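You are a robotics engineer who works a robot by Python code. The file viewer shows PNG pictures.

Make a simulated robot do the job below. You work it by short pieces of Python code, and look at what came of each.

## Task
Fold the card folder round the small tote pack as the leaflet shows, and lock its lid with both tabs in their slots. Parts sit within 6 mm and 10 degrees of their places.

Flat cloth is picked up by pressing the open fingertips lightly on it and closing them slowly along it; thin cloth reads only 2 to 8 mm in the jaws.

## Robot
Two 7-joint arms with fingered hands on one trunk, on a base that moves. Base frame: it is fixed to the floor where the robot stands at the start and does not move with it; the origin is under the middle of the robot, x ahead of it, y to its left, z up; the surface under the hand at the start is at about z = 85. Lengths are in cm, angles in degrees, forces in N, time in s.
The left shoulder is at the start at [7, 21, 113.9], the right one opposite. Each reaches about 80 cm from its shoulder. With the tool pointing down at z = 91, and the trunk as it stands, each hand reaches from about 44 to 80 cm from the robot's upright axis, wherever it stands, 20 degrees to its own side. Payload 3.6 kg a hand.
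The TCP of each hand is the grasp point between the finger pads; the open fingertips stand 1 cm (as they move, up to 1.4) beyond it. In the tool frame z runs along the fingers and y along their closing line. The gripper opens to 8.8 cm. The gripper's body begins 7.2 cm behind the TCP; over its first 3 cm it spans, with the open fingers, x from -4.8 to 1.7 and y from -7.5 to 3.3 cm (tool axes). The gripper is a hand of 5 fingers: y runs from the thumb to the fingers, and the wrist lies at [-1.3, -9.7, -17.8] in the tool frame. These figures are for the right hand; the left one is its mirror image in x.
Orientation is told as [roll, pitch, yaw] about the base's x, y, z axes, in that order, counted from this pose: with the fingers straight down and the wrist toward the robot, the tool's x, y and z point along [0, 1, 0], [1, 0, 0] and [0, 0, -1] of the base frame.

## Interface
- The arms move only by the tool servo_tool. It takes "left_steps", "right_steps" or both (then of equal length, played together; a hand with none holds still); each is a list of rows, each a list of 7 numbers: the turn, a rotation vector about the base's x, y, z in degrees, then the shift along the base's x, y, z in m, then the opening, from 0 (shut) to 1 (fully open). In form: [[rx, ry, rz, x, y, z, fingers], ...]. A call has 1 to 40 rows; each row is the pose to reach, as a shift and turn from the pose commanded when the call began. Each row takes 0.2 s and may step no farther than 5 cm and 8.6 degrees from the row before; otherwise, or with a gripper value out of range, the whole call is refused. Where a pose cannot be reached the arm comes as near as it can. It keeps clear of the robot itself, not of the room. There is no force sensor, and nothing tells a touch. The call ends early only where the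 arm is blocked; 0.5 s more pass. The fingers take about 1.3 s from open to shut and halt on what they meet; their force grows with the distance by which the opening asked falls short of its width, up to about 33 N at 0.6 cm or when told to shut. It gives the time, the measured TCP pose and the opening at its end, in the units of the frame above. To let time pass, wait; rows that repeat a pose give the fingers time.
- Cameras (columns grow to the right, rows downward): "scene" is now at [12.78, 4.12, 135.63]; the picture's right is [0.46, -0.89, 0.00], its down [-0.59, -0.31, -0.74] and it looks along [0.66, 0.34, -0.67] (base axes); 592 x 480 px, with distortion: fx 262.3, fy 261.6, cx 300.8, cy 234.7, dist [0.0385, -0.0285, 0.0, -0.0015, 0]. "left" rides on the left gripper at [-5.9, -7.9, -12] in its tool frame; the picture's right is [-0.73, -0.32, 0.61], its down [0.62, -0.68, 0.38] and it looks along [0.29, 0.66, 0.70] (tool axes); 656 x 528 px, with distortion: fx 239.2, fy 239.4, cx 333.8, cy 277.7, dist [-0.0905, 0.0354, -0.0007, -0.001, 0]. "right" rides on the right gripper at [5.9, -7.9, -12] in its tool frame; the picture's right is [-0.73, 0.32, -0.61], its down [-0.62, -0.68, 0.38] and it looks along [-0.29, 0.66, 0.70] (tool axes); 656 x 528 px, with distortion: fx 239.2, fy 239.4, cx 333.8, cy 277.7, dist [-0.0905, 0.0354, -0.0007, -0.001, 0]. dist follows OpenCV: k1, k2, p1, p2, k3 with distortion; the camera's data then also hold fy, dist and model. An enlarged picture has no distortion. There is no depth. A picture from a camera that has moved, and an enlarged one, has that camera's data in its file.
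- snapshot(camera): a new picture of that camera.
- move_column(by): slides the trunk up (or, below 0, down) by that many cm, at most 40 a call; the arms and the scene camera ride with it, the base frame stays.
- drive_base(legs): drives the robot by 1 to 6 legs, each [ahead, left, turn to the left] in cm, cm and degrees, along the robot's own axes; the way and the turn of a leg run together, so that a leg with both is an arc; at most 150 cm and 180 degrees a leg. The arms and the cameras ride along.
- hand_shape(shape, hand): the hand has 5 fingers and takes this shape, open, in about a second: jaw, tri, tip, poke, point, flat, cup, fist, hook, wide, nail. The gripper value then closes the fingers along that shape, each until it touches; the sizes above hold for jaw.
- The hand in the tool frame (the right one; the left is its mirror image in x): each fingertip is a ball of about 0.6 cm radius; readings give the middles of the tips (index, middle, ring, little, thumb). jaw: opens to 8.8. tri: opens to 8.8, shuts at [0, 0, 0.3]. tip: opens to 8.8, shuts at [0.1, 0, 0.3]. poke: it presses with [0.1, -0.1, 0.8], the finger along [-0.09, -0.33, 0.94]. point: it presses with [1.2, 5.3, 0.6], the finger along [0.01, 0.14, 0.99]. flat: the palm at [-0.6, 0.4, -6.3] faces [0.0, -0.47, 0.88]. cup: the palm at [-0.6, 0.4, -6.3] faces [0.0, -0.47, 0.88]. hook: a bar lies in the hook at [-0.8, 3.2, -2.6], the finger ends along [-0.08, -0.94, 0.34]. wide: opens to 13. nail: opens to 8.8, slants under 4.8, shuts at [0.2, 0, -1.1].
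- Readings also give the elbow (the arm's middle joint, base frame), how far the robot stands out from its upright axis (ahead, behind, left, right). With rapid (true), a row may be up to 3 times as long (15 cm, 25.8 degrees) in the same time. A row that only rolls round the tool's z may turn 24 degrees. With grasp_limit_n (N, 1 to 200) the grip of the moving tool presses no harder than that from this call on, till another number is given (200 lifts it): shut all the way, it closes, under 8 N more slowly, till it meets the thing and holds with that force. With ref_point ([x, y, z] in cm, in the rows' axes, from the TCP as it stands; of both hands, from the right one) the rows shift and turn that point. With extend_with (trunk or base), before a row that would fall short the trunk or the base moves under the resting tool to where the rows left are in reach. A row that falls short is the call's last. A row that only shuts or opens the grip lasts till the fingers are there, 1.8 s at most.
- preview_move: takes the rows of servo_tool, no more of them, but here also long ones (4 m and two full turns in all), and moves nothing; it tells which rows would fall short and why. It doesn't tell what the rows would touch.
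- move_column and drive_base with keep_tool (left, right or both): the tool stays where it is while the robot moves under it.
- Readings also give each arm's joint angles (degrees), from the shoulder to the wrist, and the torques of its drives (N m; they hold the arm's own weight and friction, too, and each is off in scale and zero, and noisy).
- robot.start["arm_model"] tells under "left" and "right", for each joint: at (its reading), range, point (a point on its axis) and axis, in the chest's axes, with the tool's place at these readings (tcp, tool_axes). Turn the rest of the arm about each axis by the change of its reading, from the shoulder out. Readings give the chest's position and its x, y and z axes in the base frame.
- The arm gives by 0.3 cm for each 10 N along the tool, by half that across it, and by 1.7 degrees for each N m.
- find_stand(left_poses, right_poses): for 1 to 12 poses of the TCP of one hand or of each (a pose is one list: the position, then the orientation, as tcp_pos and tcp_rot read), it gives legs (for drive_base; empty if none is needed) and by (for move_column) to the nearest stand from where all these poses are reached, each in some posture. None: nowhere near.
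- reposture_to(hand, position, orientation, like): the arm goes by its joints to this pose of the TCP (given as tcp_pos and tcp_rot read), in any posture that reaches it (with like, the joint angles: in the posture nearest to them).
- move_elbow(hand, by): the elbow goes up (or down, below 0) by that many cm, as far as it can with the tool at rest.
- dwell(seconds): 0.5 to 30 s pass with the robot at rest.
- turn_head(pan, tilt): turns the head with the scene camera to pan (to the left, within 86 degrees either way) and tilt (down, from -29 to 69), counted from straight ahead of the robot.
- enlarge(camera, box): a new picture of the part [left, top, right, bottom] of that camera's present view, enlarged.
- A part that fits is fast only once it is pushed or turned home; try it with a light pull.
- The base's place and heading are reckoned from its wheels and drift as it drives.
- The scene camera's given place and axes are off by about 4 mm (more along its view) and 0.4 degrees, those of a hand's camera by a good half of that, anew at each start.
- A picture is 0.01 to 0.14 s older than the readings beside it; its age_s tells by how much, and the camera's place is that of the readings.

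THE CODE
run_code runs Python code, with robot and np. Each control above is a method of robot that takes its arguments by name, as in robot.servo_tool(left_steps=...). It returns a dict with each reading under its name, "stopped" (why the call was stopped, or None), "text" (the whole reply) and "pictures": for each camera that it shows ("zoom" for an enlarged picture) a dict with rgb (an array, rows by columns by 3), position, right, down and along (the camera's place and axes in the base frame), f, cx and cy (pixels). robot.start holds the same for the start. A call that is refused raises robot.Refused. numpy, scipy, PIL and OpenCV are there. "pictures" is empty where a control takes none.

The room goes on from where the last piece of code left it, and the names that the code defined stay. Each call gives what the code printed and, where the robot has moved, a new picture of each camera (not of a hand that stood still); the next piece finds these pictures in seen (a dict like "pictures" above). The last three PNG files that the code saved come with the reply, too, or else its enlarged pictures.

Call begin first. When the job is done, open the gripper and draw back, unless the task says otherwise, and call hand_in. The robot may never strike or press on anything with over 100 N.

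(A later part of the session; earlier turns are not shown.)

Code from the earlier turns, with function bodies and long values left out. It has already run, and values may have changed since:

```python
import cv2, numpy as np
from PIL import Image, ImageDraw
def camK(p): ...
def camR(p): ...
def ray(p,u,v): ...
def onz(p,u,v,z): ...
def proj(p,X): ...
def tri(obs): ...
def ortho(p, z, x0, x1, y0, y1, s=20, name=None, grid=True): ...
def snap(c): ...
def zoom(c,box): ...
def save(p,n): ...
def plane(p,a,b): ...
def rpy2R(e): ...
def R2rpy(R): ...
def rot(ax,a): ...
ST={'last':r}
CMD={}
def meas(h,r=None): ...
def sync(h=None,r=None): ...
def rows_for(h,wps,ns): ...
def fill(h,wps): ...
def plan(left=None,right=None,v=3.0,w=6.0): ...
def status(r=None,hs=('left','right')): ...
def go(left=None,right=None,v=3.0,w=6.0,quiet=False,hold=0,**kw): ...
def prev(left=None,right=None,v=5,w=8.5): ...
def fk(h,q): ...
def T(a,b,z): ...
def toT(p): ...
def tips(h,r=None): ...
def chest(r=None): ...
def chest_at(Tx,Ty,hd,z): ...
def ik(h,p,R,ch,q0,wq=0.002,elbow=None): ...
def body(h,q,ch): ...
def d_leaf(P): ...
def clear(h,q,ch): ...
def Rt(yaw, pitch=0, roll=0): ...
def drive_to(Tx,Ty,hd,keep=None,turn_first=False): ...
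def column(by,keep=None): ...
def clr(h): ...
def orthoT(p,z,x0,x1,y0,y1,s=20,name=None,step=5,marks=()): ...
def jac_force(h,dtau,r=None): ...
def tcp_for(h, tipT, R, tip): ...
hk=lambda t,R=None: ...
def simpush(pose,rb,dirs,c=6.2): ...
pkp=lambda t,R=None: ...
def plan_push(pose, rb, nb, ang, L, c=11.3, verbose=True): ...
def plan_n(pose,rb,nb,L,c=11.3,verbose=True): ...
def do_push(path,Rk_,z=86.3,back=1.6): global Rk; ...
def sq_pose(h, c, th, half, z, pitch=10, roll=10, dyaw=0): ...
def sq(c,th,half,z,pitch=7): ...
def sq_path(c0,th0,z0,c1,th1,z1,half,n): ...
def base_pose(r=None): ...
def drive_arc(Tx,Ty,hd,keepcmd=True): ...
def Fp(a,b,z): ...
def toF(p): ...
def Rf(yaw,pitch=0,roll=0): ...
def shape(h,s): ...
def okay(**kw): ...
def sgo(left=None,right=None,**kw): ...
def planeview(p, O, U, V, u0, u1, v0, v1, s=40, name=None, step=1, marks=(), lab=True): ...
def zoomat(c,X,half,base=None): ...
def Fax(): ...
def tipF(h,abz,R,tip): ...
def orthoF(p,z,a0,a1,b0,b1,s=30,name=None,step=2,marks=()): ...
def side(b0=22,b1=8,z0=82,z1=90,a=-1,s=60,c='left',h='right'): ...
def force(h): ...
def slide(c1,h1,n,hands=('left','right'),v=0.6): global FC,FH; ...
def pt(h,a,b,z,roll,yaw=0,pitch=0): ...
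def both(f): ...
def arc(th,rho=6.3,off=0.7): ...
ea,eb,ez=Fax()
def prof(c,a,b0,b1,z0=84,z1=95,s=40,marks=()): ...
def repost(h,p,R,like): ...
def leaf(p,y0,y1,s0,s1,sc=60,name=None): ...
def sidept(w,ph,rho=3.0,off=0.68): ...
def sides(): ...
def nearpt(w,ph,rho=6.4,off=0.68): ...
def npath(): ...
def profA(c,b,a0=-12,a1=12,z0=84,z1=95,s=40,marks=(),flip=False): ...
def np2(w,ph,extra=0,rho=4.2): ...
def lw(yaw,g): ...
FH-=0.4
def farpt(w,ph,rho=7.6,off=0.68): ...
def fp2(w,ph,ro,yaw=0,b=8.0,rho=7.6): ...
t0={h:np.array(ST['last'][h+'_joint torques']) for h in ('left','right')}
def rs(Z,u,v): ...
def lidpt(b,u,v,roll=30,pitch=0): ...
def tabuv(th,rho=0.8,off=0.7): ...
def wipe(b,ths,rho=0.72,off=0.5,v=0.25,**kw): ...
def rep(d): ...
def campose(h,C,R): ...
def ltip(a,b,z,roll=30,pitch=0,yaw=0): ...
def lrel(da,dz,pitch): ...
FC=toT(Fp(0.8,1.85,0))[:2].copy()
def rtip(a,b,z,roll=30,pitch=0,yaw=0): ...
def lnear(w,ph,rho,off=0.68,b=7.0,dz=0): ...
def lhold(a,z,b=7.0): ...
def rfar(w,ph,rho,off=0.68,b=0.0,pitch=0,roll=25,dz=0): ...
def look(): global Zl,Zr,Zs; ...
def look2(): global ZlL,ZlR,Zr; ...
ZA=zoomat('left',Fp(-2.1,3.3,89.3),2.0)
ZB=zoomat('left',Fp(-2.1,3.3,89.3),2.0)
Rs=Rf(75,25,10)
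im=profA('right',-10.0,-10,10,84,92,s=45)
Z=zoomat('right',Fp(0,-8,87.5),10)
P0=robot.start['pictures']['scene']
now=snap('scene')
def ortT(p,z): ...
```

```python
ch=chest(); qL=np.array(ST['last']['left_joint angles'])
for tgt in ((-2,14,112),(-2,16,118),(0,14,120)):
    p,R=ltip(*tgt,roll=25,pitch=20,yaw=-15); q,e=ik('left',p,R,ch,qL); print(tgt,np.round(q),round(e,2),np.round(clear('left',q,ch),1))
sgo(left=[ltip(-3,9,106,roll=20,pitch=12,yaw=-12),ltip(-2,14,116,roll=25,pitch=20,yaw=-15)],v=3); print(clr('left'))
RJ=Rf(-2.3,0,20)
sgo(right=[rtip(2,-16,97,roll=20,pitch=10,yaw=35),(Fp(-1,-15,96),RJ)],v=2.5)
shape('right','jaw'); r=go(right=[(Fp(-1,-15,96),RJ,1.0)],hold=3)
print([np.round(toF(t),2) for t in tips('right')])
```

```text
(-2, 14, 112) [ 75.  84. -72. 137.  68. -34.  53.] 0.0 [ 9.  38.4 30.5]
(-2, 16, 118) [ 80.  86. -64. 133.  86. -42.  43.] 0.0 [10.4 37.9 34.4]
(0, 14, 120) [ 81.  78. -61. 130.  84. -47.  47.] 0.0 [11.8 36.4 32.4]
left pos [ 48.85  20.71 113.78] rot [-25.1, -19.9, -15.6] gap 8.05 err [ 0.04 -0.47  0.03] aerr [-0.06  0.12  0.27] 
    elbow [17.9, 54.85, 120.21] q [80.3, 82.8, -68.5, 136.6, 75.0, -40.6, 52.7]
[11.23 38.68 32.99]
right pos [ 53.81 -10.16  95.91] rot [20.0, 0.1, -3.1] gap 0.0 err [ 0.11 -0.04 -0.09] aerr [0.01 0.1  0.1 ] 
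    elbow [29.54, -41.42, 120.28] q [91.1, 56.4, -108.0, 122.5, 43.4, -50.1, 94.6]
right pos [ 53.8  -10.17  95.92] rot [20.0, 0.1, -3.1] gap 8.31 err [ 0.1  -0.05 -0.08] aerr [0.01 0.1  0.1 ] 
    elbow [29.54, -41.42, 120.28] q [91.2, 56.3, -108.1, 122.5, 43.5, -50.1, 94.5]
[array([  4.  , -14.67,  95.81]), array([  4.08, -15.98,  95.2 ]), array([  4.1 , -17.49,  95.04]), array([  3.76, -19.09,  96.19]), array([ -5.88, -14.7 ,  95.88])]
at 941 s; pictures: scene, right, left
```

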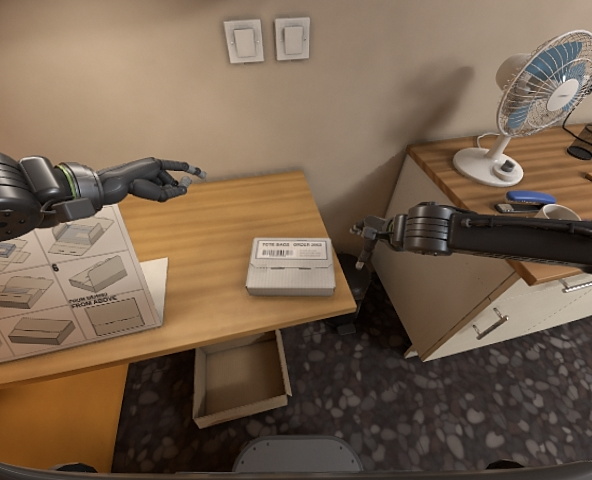

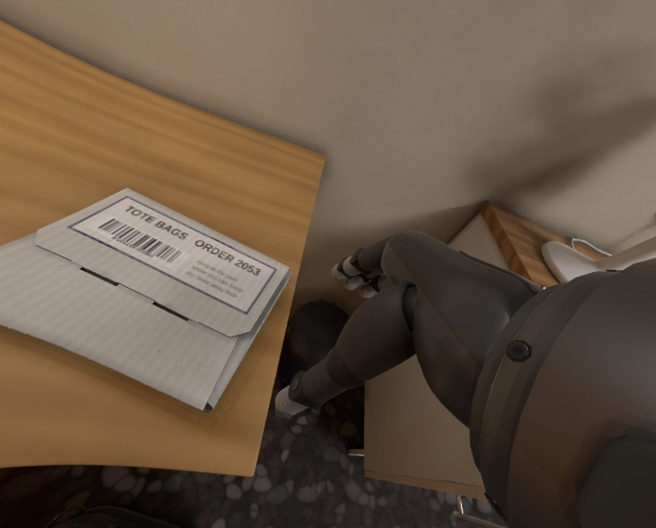

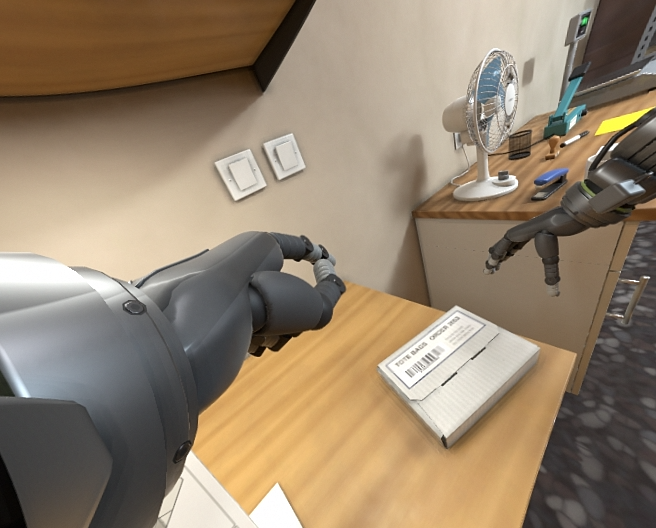

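```python
sgo(right=[(Fp(-1,-12.8,92),RJ,1.0),(Fp(-1,-12.5,87.5),RJ,1.0)],v=1.2,quiet=True)
sgo(right=[(Fp(-1,-11.1,87.5),RJ,1.0)],v=0.3)
print([np.round(toF(t),2) for t in tips('right')])
slide((57.0,-1.5),-5.0,10,hands=('right',),v=0.4)
Z=zoomat('scene',Fp(0,0,88),16); save(Z,'a.png')
```

```text
right pos [53.65 -6.12 87.42] rot [20.1, 0.1, -3.2] gap 8.34 err [-0.11  0.1  -0.08] aerr [ 0.11  0.09 -0.  ] 
    elbow [33.0, -37.75, 115.39] q [79.7, 46.1, -110.0, 115.0, 27.5, -49.2, 106.3]
[array([  3.78, -10.63,  87.31]), array([  3.87, -11.95,  86.69]), array([  3.88, -13.45,  86.54]), array([  3.54, -15.05,  87.68]), array([ -6.15, -10.76,  87.38])]
right pos [56.31 -1.14 87.63] rot [19.9, 0.2, 4.1] gap 8.17 err [-0.11  0.11  0.13] aerr [-0.11  0.19 -0.1 ] 
    elbow [36.0, -33.56, 115.64] q [81.5, 36.6, -110.4, 105.5, 34.3, -43.5, 99.6]
at 950 s; pictures: scene, right, a.png
```

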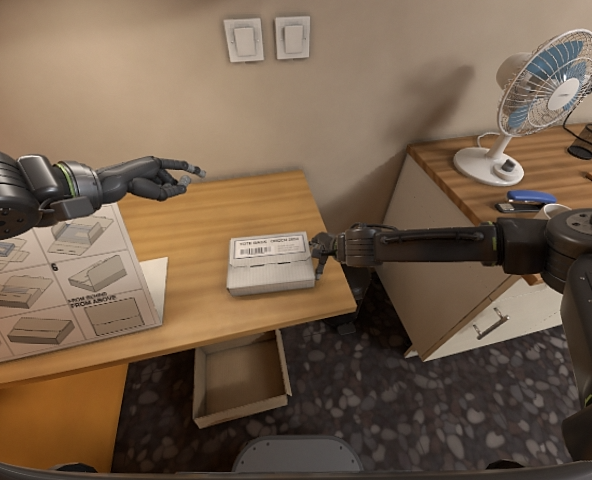

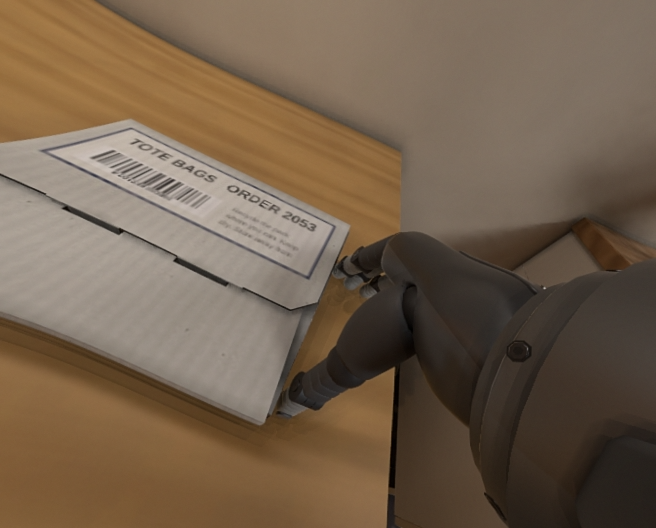

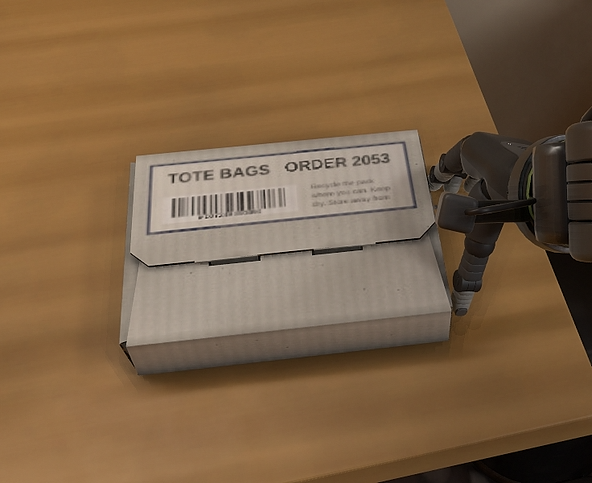

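```python
slide((59.9,3.6),-3.5,10,hands=('right',),v=0.4)
robot.dwell(seconds=3)
p,R,g=CMD['right']; bdir=Fax()[1]
sgo(right=[(p-bdir*1.5,R,1.0),(p-bdir*3+ez*6,R,1.0)],v=0.6)
Z=zoomat('scene',Fp(0,0,88),14); save(Z,'a.png')
Z=zoomat('right',Fp(-2,0,89.3),6.5); save(Z,'b.png')
Z=zoomat('left',Fp(0,0,88),13); save(Z,'c.png')
```

```text
right pos [58.52  4.46 87.46] rot [19.6, 0.2, 5.6] gap 8.05 err [-0.01  0.12 -0.04] aerr [-0.42  0.16 -0.1 ] 
    elbow [38.84, -28.64, 115.5] q [81.8, 26.1, -109.6, 96.5, 38.2, -43.4, 98.5]
right pos [58.82  1.55 93.6 ] rot [19.8, 0.2, 5.4] gap 8.42 err [-0.13  0.18  0.1 ] aerr [-0.22  0.18 -0.3 ] 
    elbow [37.9, -31.7, 119.38] q [90.0, 32.3, -108.9, 102.9, 47.8, -44.7, 92.7]
at 965 s; pictures: scene, right, a.png, b.png, c.png
```

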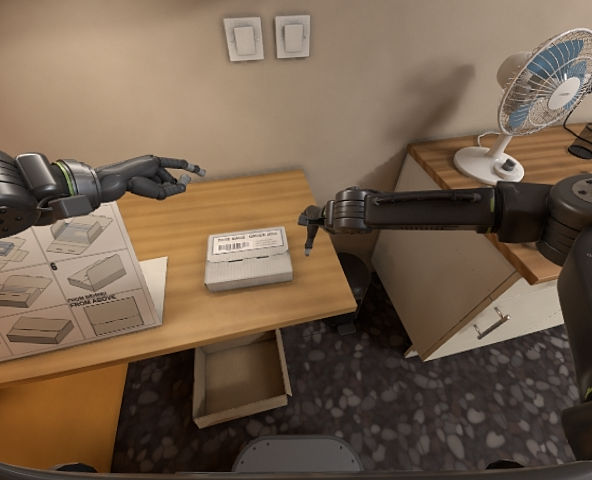

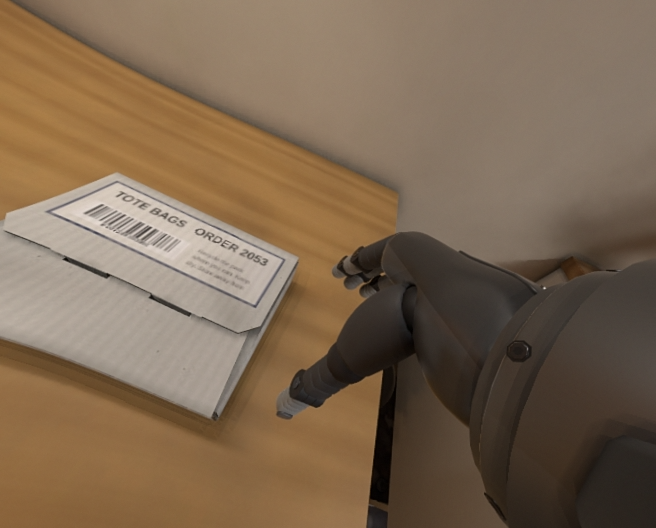

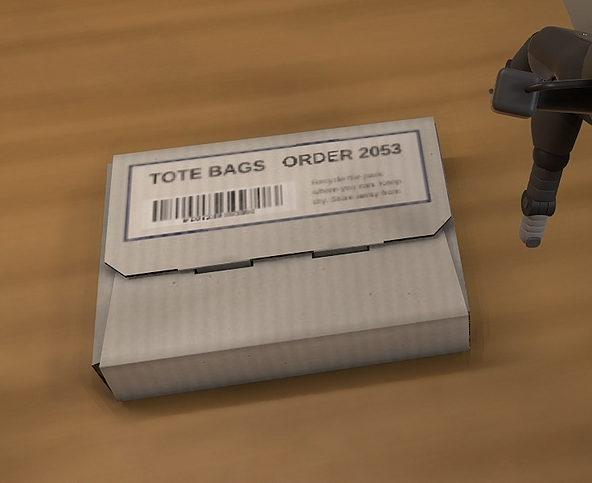

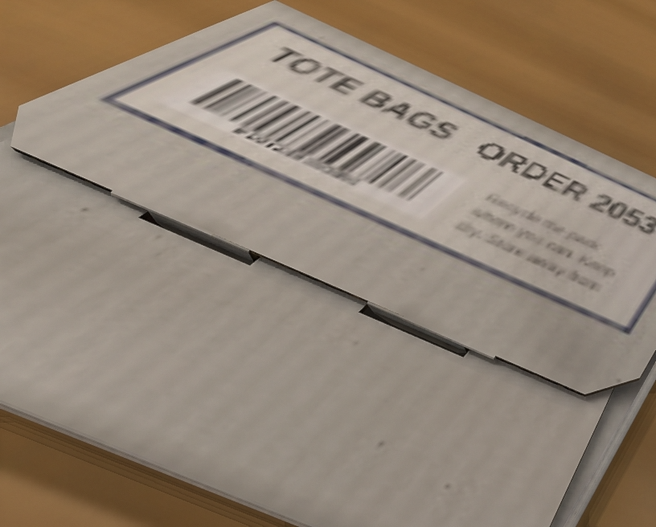

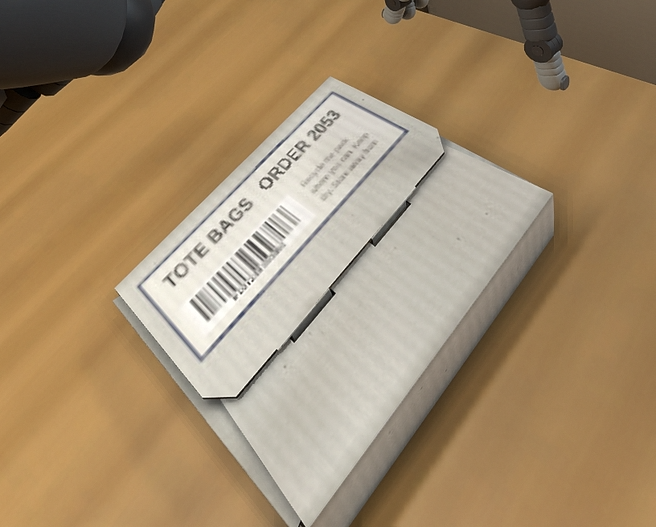

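```python
Zs=zoomat('scene',Fp(0,0,88),14); Zl=zoomat('left',Fp(0,0,88),13); Zr=zoomat('right',Fp(-2,0,89.3),6.5)
r=rep({'lid far L':[(Zs,113,156),(Zl,116,289),(Zr,276,1)],'lid corner L':[(Zs,127,276),(Zl,240,398),(Zr,12,149)],'lid corner R':[(Zs,433,235),(Zl,443,152),(Zr,586,394)]})
print(toF(onz(Zs,92,365,88.8)),toF(onz(Zs,101,364,89.1)),toF(onz(Zs,118,401,85.1)))
ch=chest(); qR=np.array(ST['last']['right_joint angles'])
p,R=rtip(0,11.8,87.9,roll=6); q,e=ik('right',p,R,ch,qR); print(np.round(q),e,clear('right',q,ch))
cam=p+R@np.array([5.9,-7.9,-12]); print(toT(cam),d_leaf(cam))
```

```text
lid far L       [ 6.95 10.12 89.38] [0.69 0.41 0.38]  hands [ 6.79  9.73 89.31][0.13 0.13]
lid corner L    [-2.55  8.69 89.69] [0.59 0.3  0.36]  hands [-2.62  8.37 89.57][0.1 0.1]
lid corner R    [-2.4  -8.36 90.05] [0.48 0.09 0.46]  hands [-2.32 -8.67 89.65][0.17 0.17]
[-7.16 10.97 88.8 ] [-7.37 10.41 89.1 ] [-7.28 10.52 85.1 ]
[  78.  -21. -106.   54.   50.  -60.   86.] 0.0026159636929252187 [ 1.79 29.9  15.9 ]
[ 52.9   20.24 100.7 ] 4.64495262970785
at 965 s; pictures: 1136_zoom.png, 1138_zoom.png, 1140_zoom.png
```

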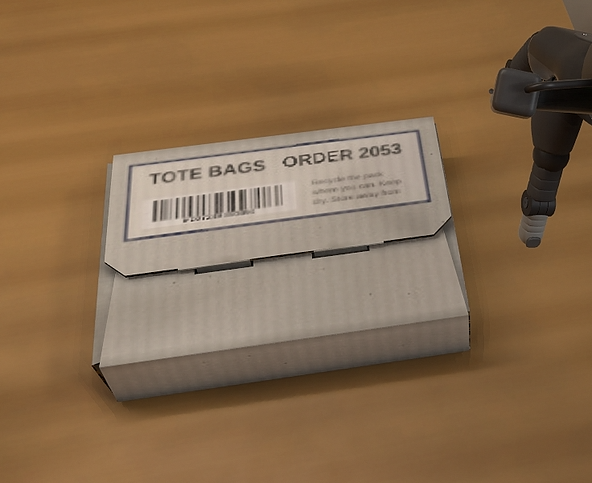

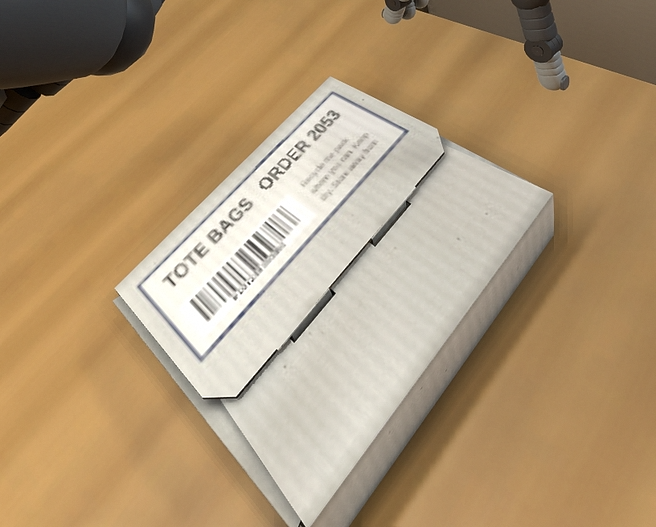

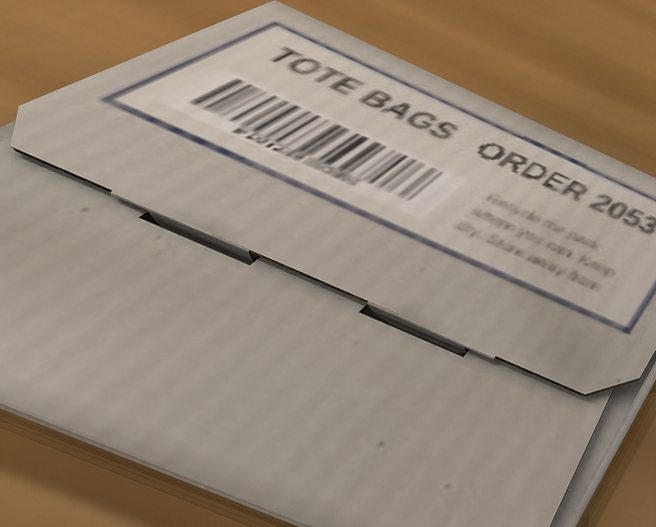

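```python
qL=np.array(ST['last']['left_joint angles'])
for roll in (5,12):
  for yaw in (-10,5,20):
    for pit in (0,10):
        p,R=ltip(-2,11.8,87.9,roll=roll,pitch=pit,yaw=yaw); q,e=ik('left',p,R,ch,qL); print(roll,yaw,pit,np.round(q),round(e,2),np.round(clear('left',q,ch),1))
```

```text
5 -10 0 [ 57.  72. -85. 125.  33. -53.  71.] 0.0 [ 0.3 36.3 15.6]
5 -10 10 [ 48.  73. -82. 127.  11. -49.  83.] 0.0 [ 0.1 36.9 12.7]
5 5 0 [ 57.  66. -84. 128.  26. -69.  89.] 0.0 [ 2.2 37.  15.6]
5 5 10 [ 49.  66. -84. 130.   8. -70.  96.] 0.0 [ 2.3 37.7 12.7]
5 20 0 [  79.   57. -110.  127.   29.  -79.  115.] 0.0 [ 4.2 37.7 15.6]
5 20 10 [ 100.   42. -143.  128.   21.  -79.  142.] 0.01 [ 4.6 38.2 12.7]
12 -10 0 [ 56.  75. -84. 123.  36. -44.  71.] 0.0 [-0.5 36.2 15. ]
12 -10 10 [ 45.  76. -79. 125.  13. -39.  85.] 0.0 [-0.8 36.7 12.1]
12 5 0 [ 53.  70. -82. 127.  26. -60.  92.] 0.0 [ 1.3 37.  15. ]
12 5 10 [ 45.  70. -81. 129.   6. -60. 100.] 0.0 [ 1.4 37.6 12.1]
12 20 0 [ 54.  63. -83. 128.  22. -77. 108.] 0.0 [ 3.4 37.8 15. ]
12 20 10 [  71.   59. -110.  129.    8.  -79.  124.] 0.01 [ 3.8 38.3 12.1]
at 965 s; pictures: none, as the robot has not moved
```

```python
shape('left','jaw')
p,R,g=CMD['right']
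sgo(right=[(p+ez*8-Fax()[1]*3,R,1.0),(p+ez*16-Fax()[1]*10-Fax()[0]*6,R,1.0)],v=2.5)
robot.dwell(seconds=30)
status(); print(clr('left'),clr('right'))
Z=zoomat('scene',Fp(0,0,88),14); save(Z,'a.png')
Z=zoomat('left',Fp(-2.5,0,89.3),6); save(Z,'b.png')
Z=zoomat('right',Fp(-2.5,0,89.3),6); save(Z,'c.png')
```

```text
right pos [ 54.39  -9.08 109.31] rot [19.8, 0.1, 5.7] gap 8.42 err [-0.01  0.29 -0.19] aerr [-0.21  0.08  0.  ] 
    elbow [28.7, -41.27, 127.09] q [112.6, 56.1, -106.1, 119.9, 76.6, -52.3, 71.6]
left pos [ 48.84  20.81 113.88] rot [-25.1, -19.9, -15.6] gap 8.22 err [ 0.03 -0.37  0.13] aerr [-0.06  0.12  0.27] 
    elbow [17.99, 55.04, 120.17] q [81.0, 82.7, -69.1, 136.5, 75.1, -40.6, 52.7]
right pos [ 54.39  -9.08 109.31] rot [19.8, 0.1, 5.7] gap 8.42 err [-0.01  0.29 -0.19] aerr [-0.21  0.08  0.  ] 
    elbow [28.7, -41.27, 127.09] q [112.6, 56.1, -106.1, 119.9, 76.6, -52.3, 71.6]
[11.25 38.75 32.92] [44.03 39.43 99.  ]
at 998 s; pictures: scene, right, a.png, b.png, c.png
```

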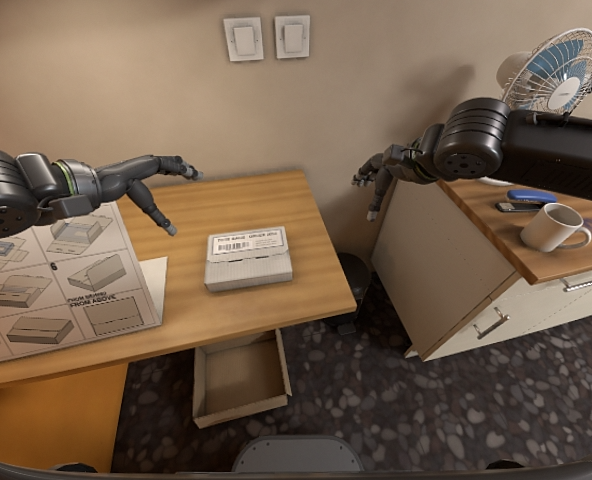

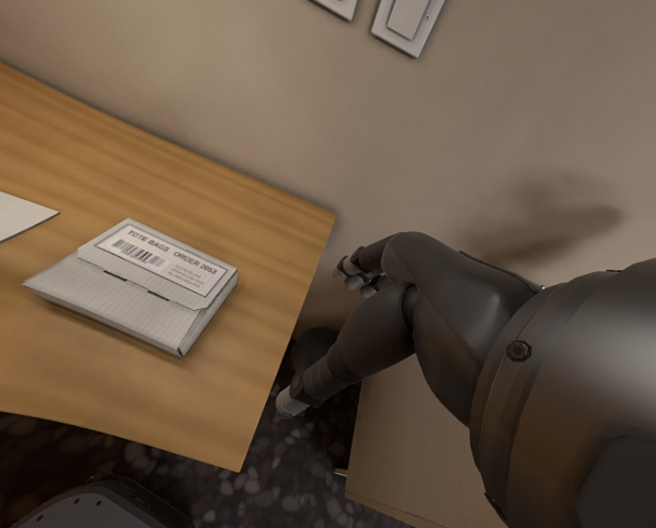

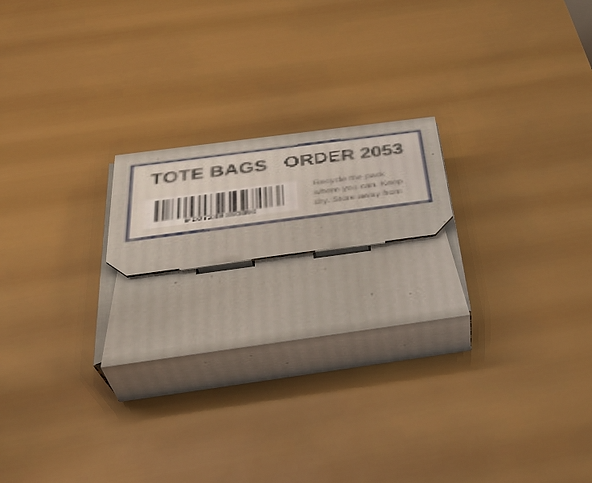

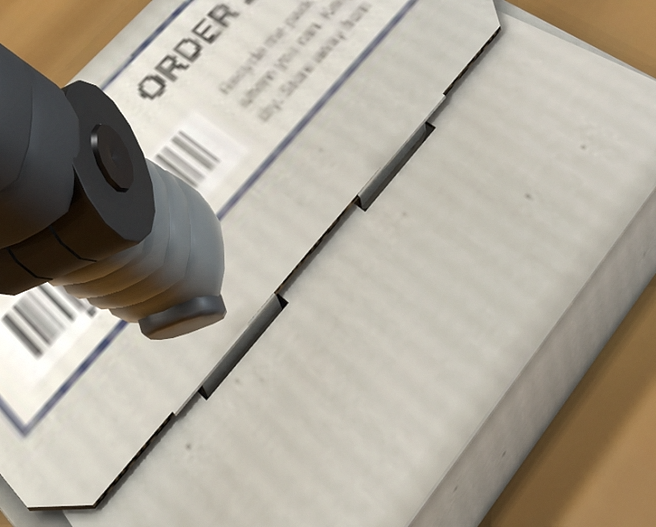

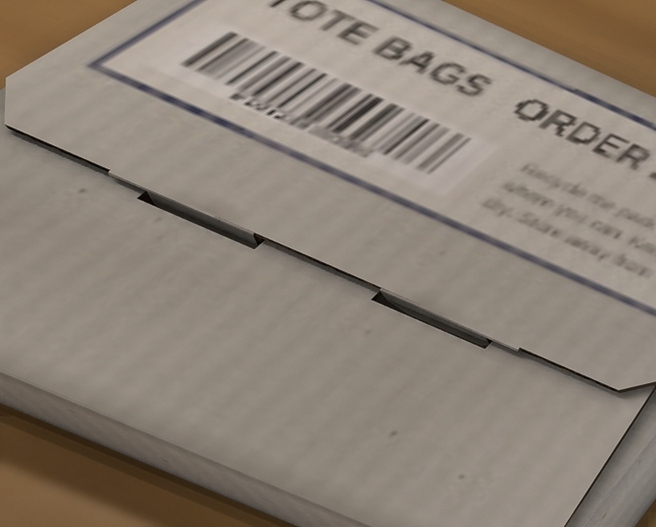

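```python
sgo(right=[(Fp(-4,-8,97),Rf(10,25,25),1.0)],v=2.5)
def tabs():
    return [zoomat('right',Fp(-2.6,b,89.4),2.3) for b in (3.1,-3.5)]
A=tabs(); robot.dwell(seconds=30); robot.dwell(seconds=30); B=tabs()
for i,n in enumerate(('a.png','b.png')):
    Image.fromarray(np.hstack([np.array(A[i]['rgb']),cv2.resize(np.array(B[i]['rgb']),A[i]['rgb'].shape[1::-1])])).save(n)
print(toF(A[0]['position']),A[0]['f'])
```

```text
right pos [55.11  7.1  97.08] rot [25.0, -24.7, 17.8] gap 8.42 err [-0.02  0.11  0.08] aerr [-0.09  0.29 -0.2 ] 
    elbow [35.79, -33.45, 113.81] q [77.3, 36.5, -100.8, 116.0, 5.4, -41.7, 105.3]
[-16.71  -9.77 105.93] 2191.3
at 1060 s; pictures: scene, right, a.png, b.png
```

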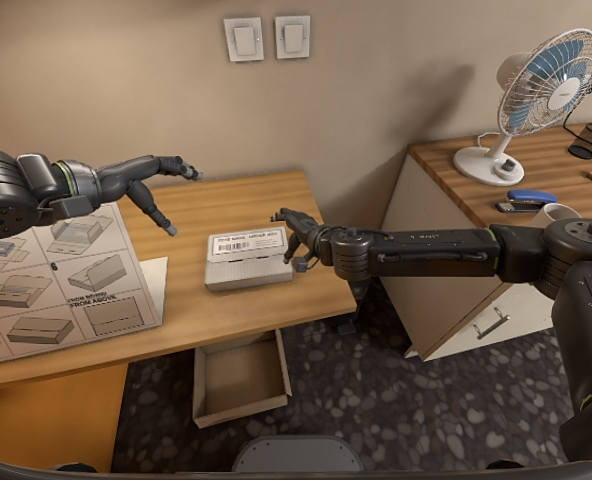

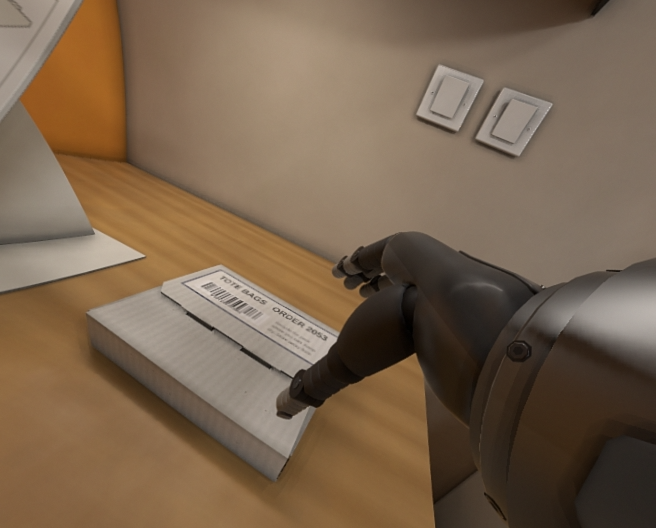

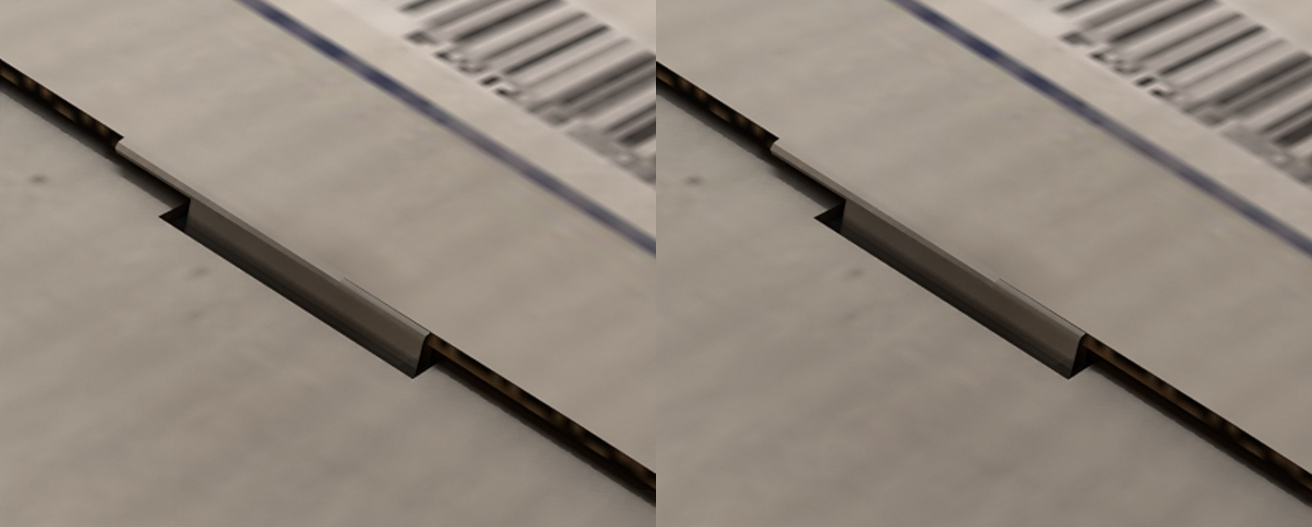

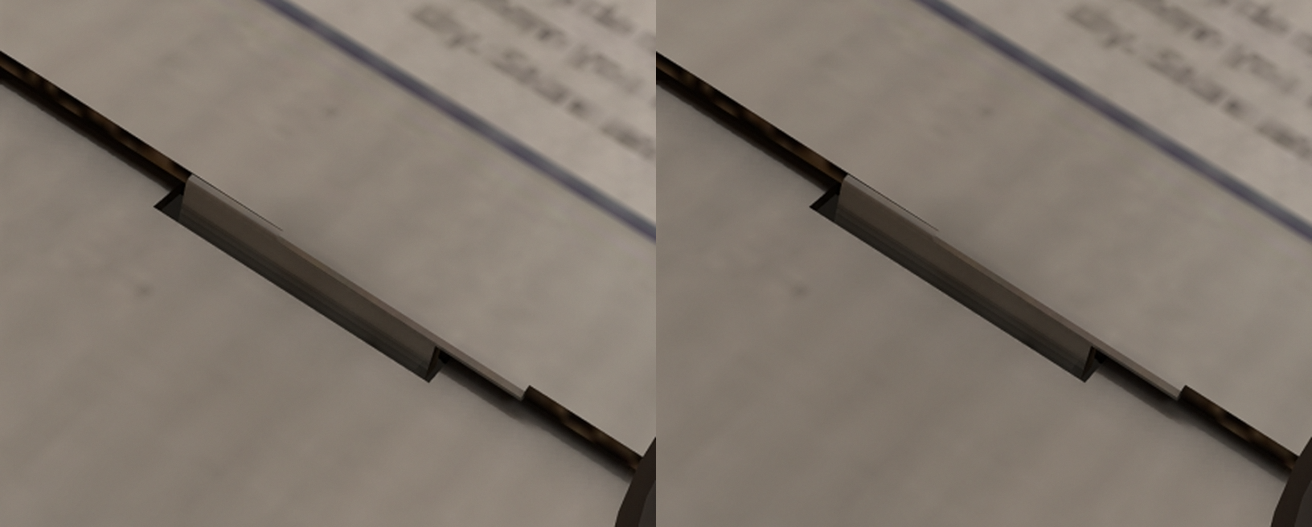

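```python
sgo(right=[(Fp(-2,-4,99),Rf(0,0,22),1.0)],v=2.5,quiet=True)
shape('right','poke'); robot.dwell(seconds=1)
sgo(right=[rtip(-1.3,-0.1,92,roll=22)],v=2,quiet=True)
t0['right']=np.array(ST['last']['right_joint torques'])
sgo(right=[rtip(-1.3,-0.1,90.4,roll=22)],v=0.4,quiet=True)
for z in (90.0,89.7,89.45):
    sgo(right=[rtip(-1.3,-0.1,z,roll=22)],v=0.1,quiet=True); print(z,np.round(toF(tips('right')[0]),2),force('right'))
Z=zoomat('left',Fp(-2.5,0,89.3),6); save(Z,'a.png')
robot.dwell(seconds=30)
sgo(right=[rtip(-1.3,-0.1,90.6,roll=22)],v=0.08,quiet=True)
sgo(right=[rtip(-1.3,-0.1,94,roll=22),(Fp(-4,-8,97),Rf(10,25,25))],v=2,quiet=True)
robot.dwell(seconds=15)
B=tabs()
save(B[0],'b.png'); save(B[1],'c.png')
```

```text
90.0 [-1.55  0.14 90.1 ] [-1.68 -1.15  2.58]
89.7 [-1.5  -0.1  90.03] [ 0.47 -0.07  5.15]
89.45 [-1.58  0.05 89.9 ] [-0.23 -0.    7.38]
at 1121 s; pictures: scene, right, a.png, b.png, c.png
```

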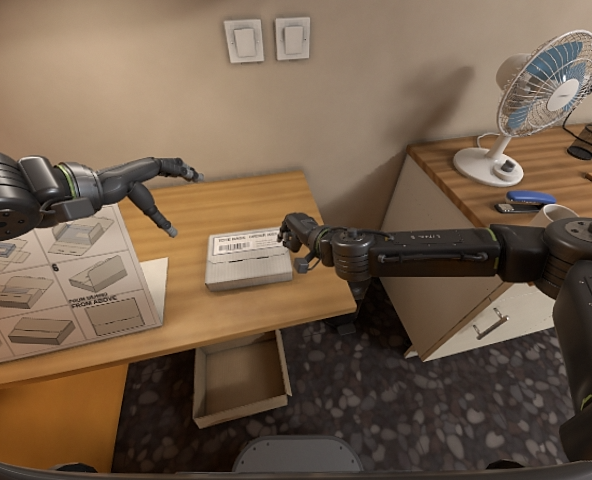

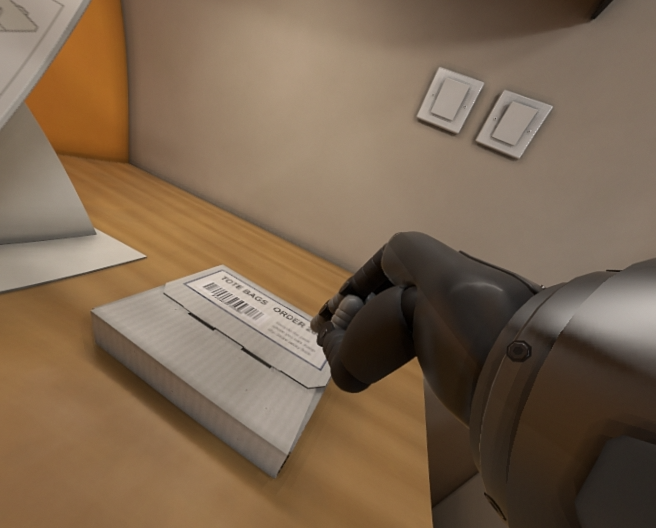

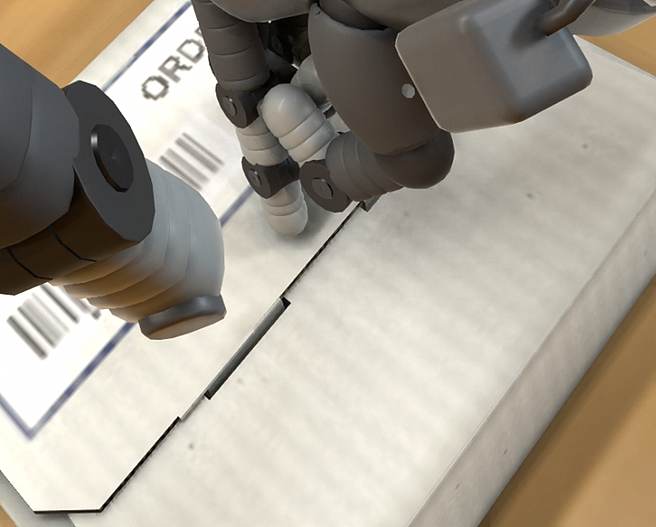

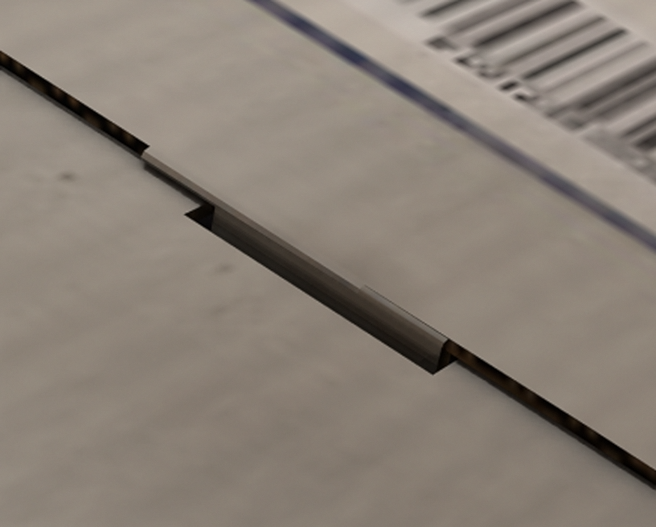

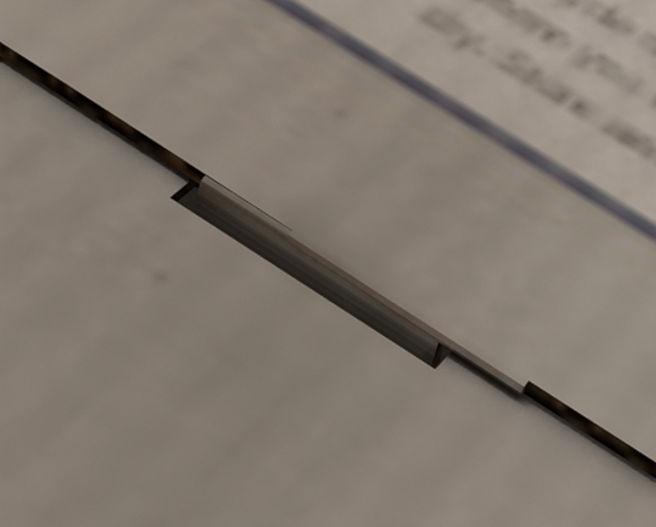

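```python
sgo(right=[(Fp(-6,-16,104),Rf(5,10,22)),(Fp(-6,-21,109.5),Rf(0,0,20))],v=2.5,quiet=True)
shape('right','jaw'); robot.dwell(seconds=20); status()
s=snap('scene'); save(s,'a.png')
Z=zoomat('scene',Fp(0,0,88),13); save(Z,'b.png')
Z=zoomat('right',Fp(-2.5,0,89.3),6); save(Z,'c.png')
```

```text
left pos [ 48.85  20.81 113.88] rot [-25.1, -19.9, -15.6] gap 8.22 err [ 0.04 -0.37  0.13] aerr [-0.06  0.12  0.27] 
    elbow [17.99, 54.99, 120.5] q [82.4, 83.0, -71.1, 136.6, 74.8, -40.1, 52.8]
right pos [ 55.06  -5.97 109.64] rot [19.9, 0.4, 8.3] gap 7.88 err [0.1  0.19 0.14] aerr [-0.16  0.38  0.3 ] 
    elbow [30.53, -39.31, 129.88] q [117.6, 49.2, -112.5, 117.1, 79.0, -47.2, 73.1]
at 1148 s; pictures: scene, right, a.png, b.png, c.png
```

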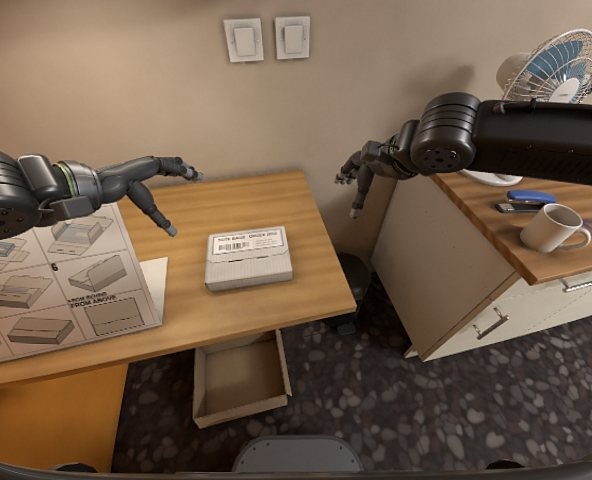

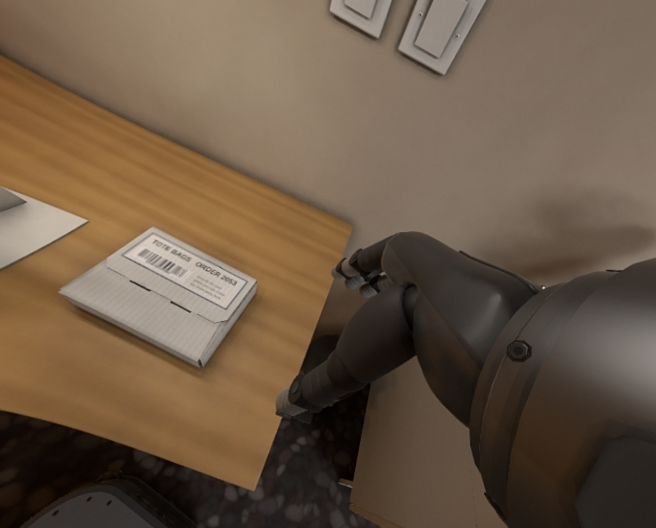

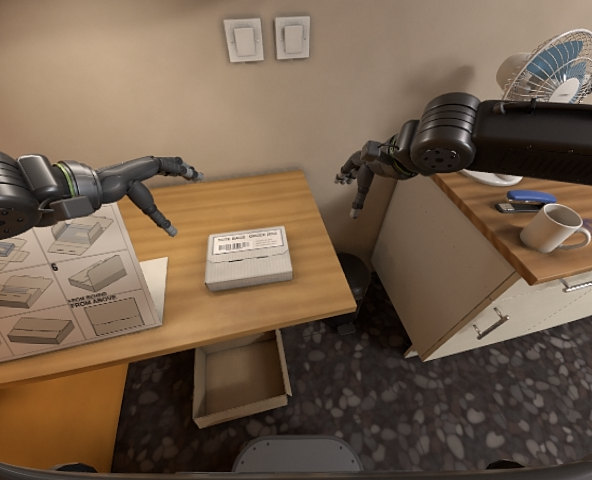

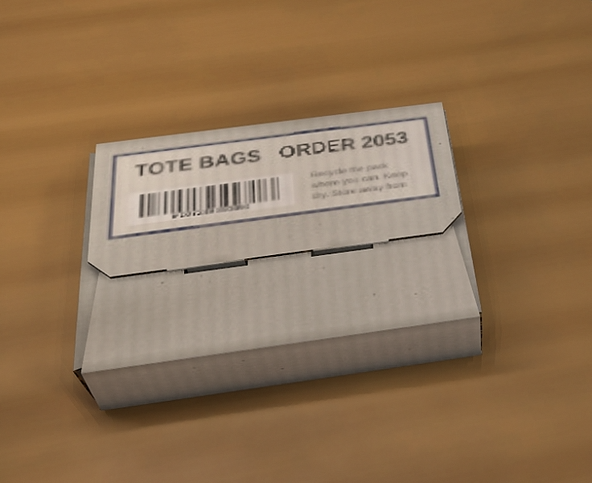

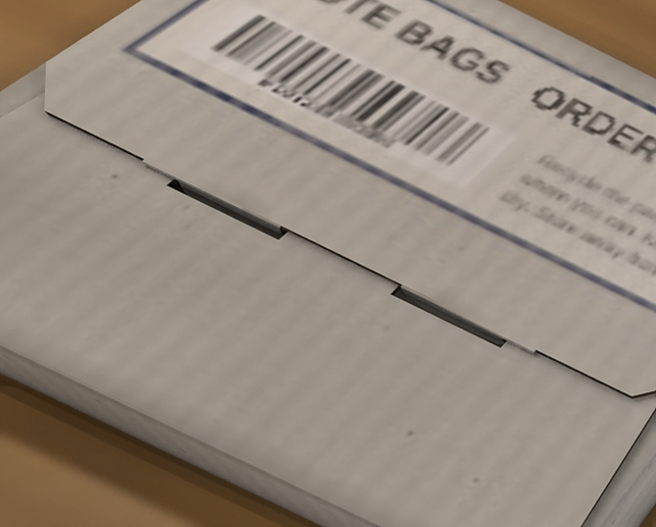

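```python
imL=prof('scene',-7.3,12.5,7.5,84,90.5,s=80); imR=prof('scene',-7.0,-7.5,-12.5,84,90.5,s=80)
Image.fromarray(np.hstack([imL,imR])).save('a.png')
ch=chest(); qR=np.array(ST['last']['right_joint angles'])
for yaw in (30,45,60,75):
    for roll in (0,15):
        p,R=rtip(0,11.6,87.9,roll=roll,yaw=yaw); q,e=ik('right',p,R,ch,qR); print(yaw,roll,np.round(q),round(e,2),np.round(clear('right',q,ch),1))
```

```text
30 0 [  86.  -20. -119.   56.   70.  -39.   56.] 0.0 [ 5.6 29.4 16.1]
30 15 [  82.  -13. -112.   55.   81.  -31.   45.] 0.0 [ 8.3 29.  15.2]
45 0 [  83.  -17. -114.   53.   81.  -34.   27.] 0.0 [ 8.  29.5 16.1]
45 15 [ 75. -14. -99.  45.  95. -38.   5.] 0.01 [10.1 28.8 15.2]
60 0 [  77.  -16. -103.   46.   92.  -38.   -8.] 0.01 [10.  29.8 16.1]
60 15 [ 72. -21. -90.  26. 107. -49. -29.] 0.33 [11.8 29.2 15.2]
75 0 [ 73. -21. -92.  31. 101. -48. -41.] 0.01 [10.  30.4 16.2]
75 15 [ 72. -21. -90.  25. 115. -56. -46.] 2.59 [10.2 31.  15.6]
at 1153 s; pictures: a.png
```

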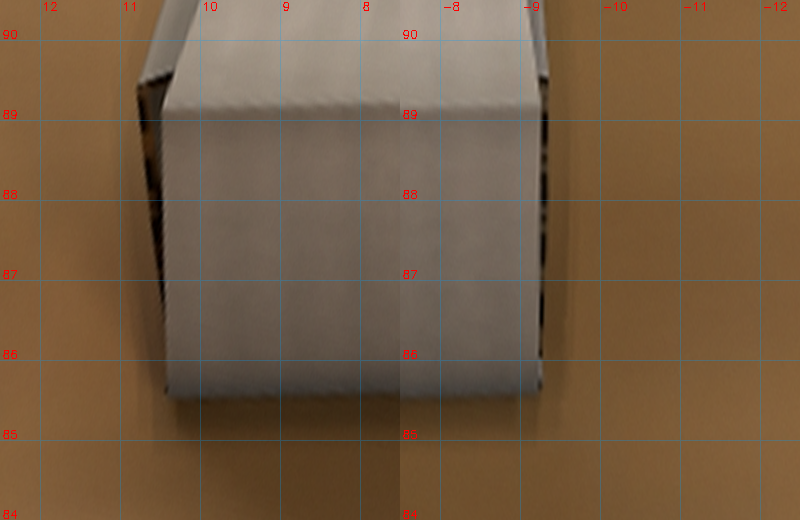

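```python
qL=np.array(ST['last']['left_joint angles']); pl,Rl,_=CMD['left']
tgt=pl+ez*11+Fax()[1]*6+Fax()[0]*1
q,e=ik('left',tgt,Rl,ch,qL); print(np.round(q),e,clear('left',q,ch))
sgo(left=[(tgt,Rl,1.0)],v=2.5); print(clr('left'))
shape('right','poke')
path=[rtip(-2,-6,99,roll=10,yaw=25),rtip(-0.5,6,94,roll=3,yaw=45),rtip(-0.3,12,93,roll=3,yaw=45),rtip(-0.3,12,87.9,roll=3,yaw=45)]
print(okay(right=path))
```

```text
[ 92.  85. -60. 123. 104. -55.  32.] 0.0008541621104376146 [14.81 37.   40.01]
left pos [ 49.    27.19 124.55] rot [-25.2, -19.9, -15.6] gap 8.22 err [ 0.04 -0.07 -0.2 ] aerr [-0.15  0.15  0.23] 
    elbow [16.77, 55.16, 122.17] q [91.8, 84.9, -59.3, 123.3, 103.4, -55.2, 33.0]
[14.97 37.27 40.05]
True
at 1159 s; pictures: scene, right, left
```

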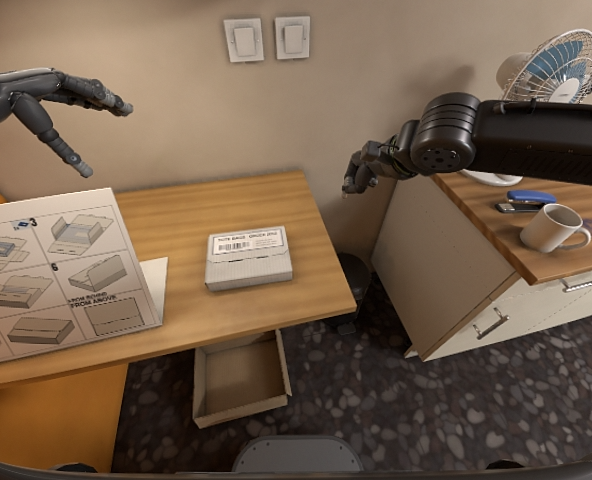

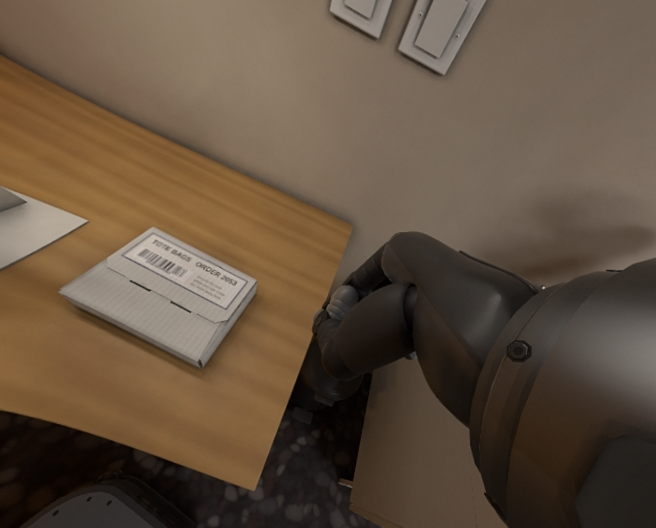

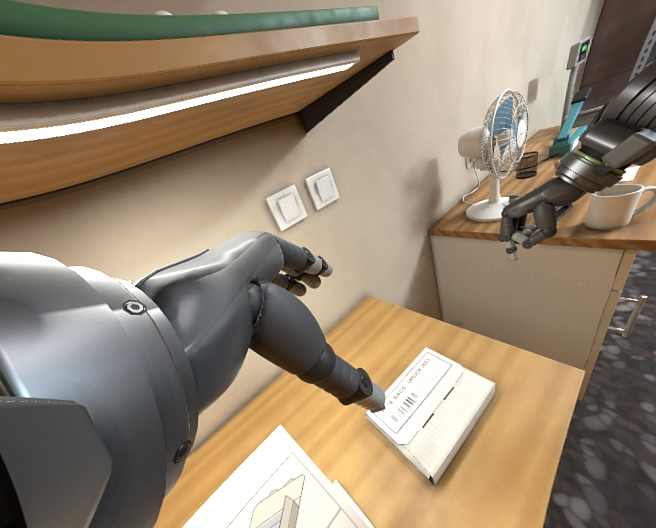

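```python
sgo(right=path[:3],v=2); print(clr('right'),np.round(toF(tips('right')[0]),2))
sgo(right=path[3:],v=0.8); print(clr('right'),np.round(toF(tips('right')[0]),2))
Z=zoomat('left',Fp(0,10,88),6); save(Z,'a.png')
Z=zoomat('right',Fp(0,10,88),5); save(Z,'b.png')
```

```text
right pos [56.11 27.22 93.39] rot [3.0, 0.3, 53.1] gap 0.0 err [-0.01  0.12  0.13] aerr [-0.24  0.18  0.1 ] 
    elbow [39.93, -8.3, 116.06] q [82.5, -12.1, -97.6, 59.0, 74.9, -45.5, 24.7]
[ 8.46 29.82 21.52] [-0.29 12.14 93.06]
right pos [56.2  27.44 88.19] rot [2.9, 0.0, 53.0] gap 0.0 err [0.08 0.34 0.03] aerr [-0.06 -0.08 -0.  ] 
    elbow [38.32, -7.53, 111.1] q [72.2, -13.8, -92.6, 53.2, 65.7, -44.9, 20.2]
[ 8.04 29.81 16.21] [-0.17 12.35 87.86]
at 1165 s; pictures: scene, right, a.png, b.png
```

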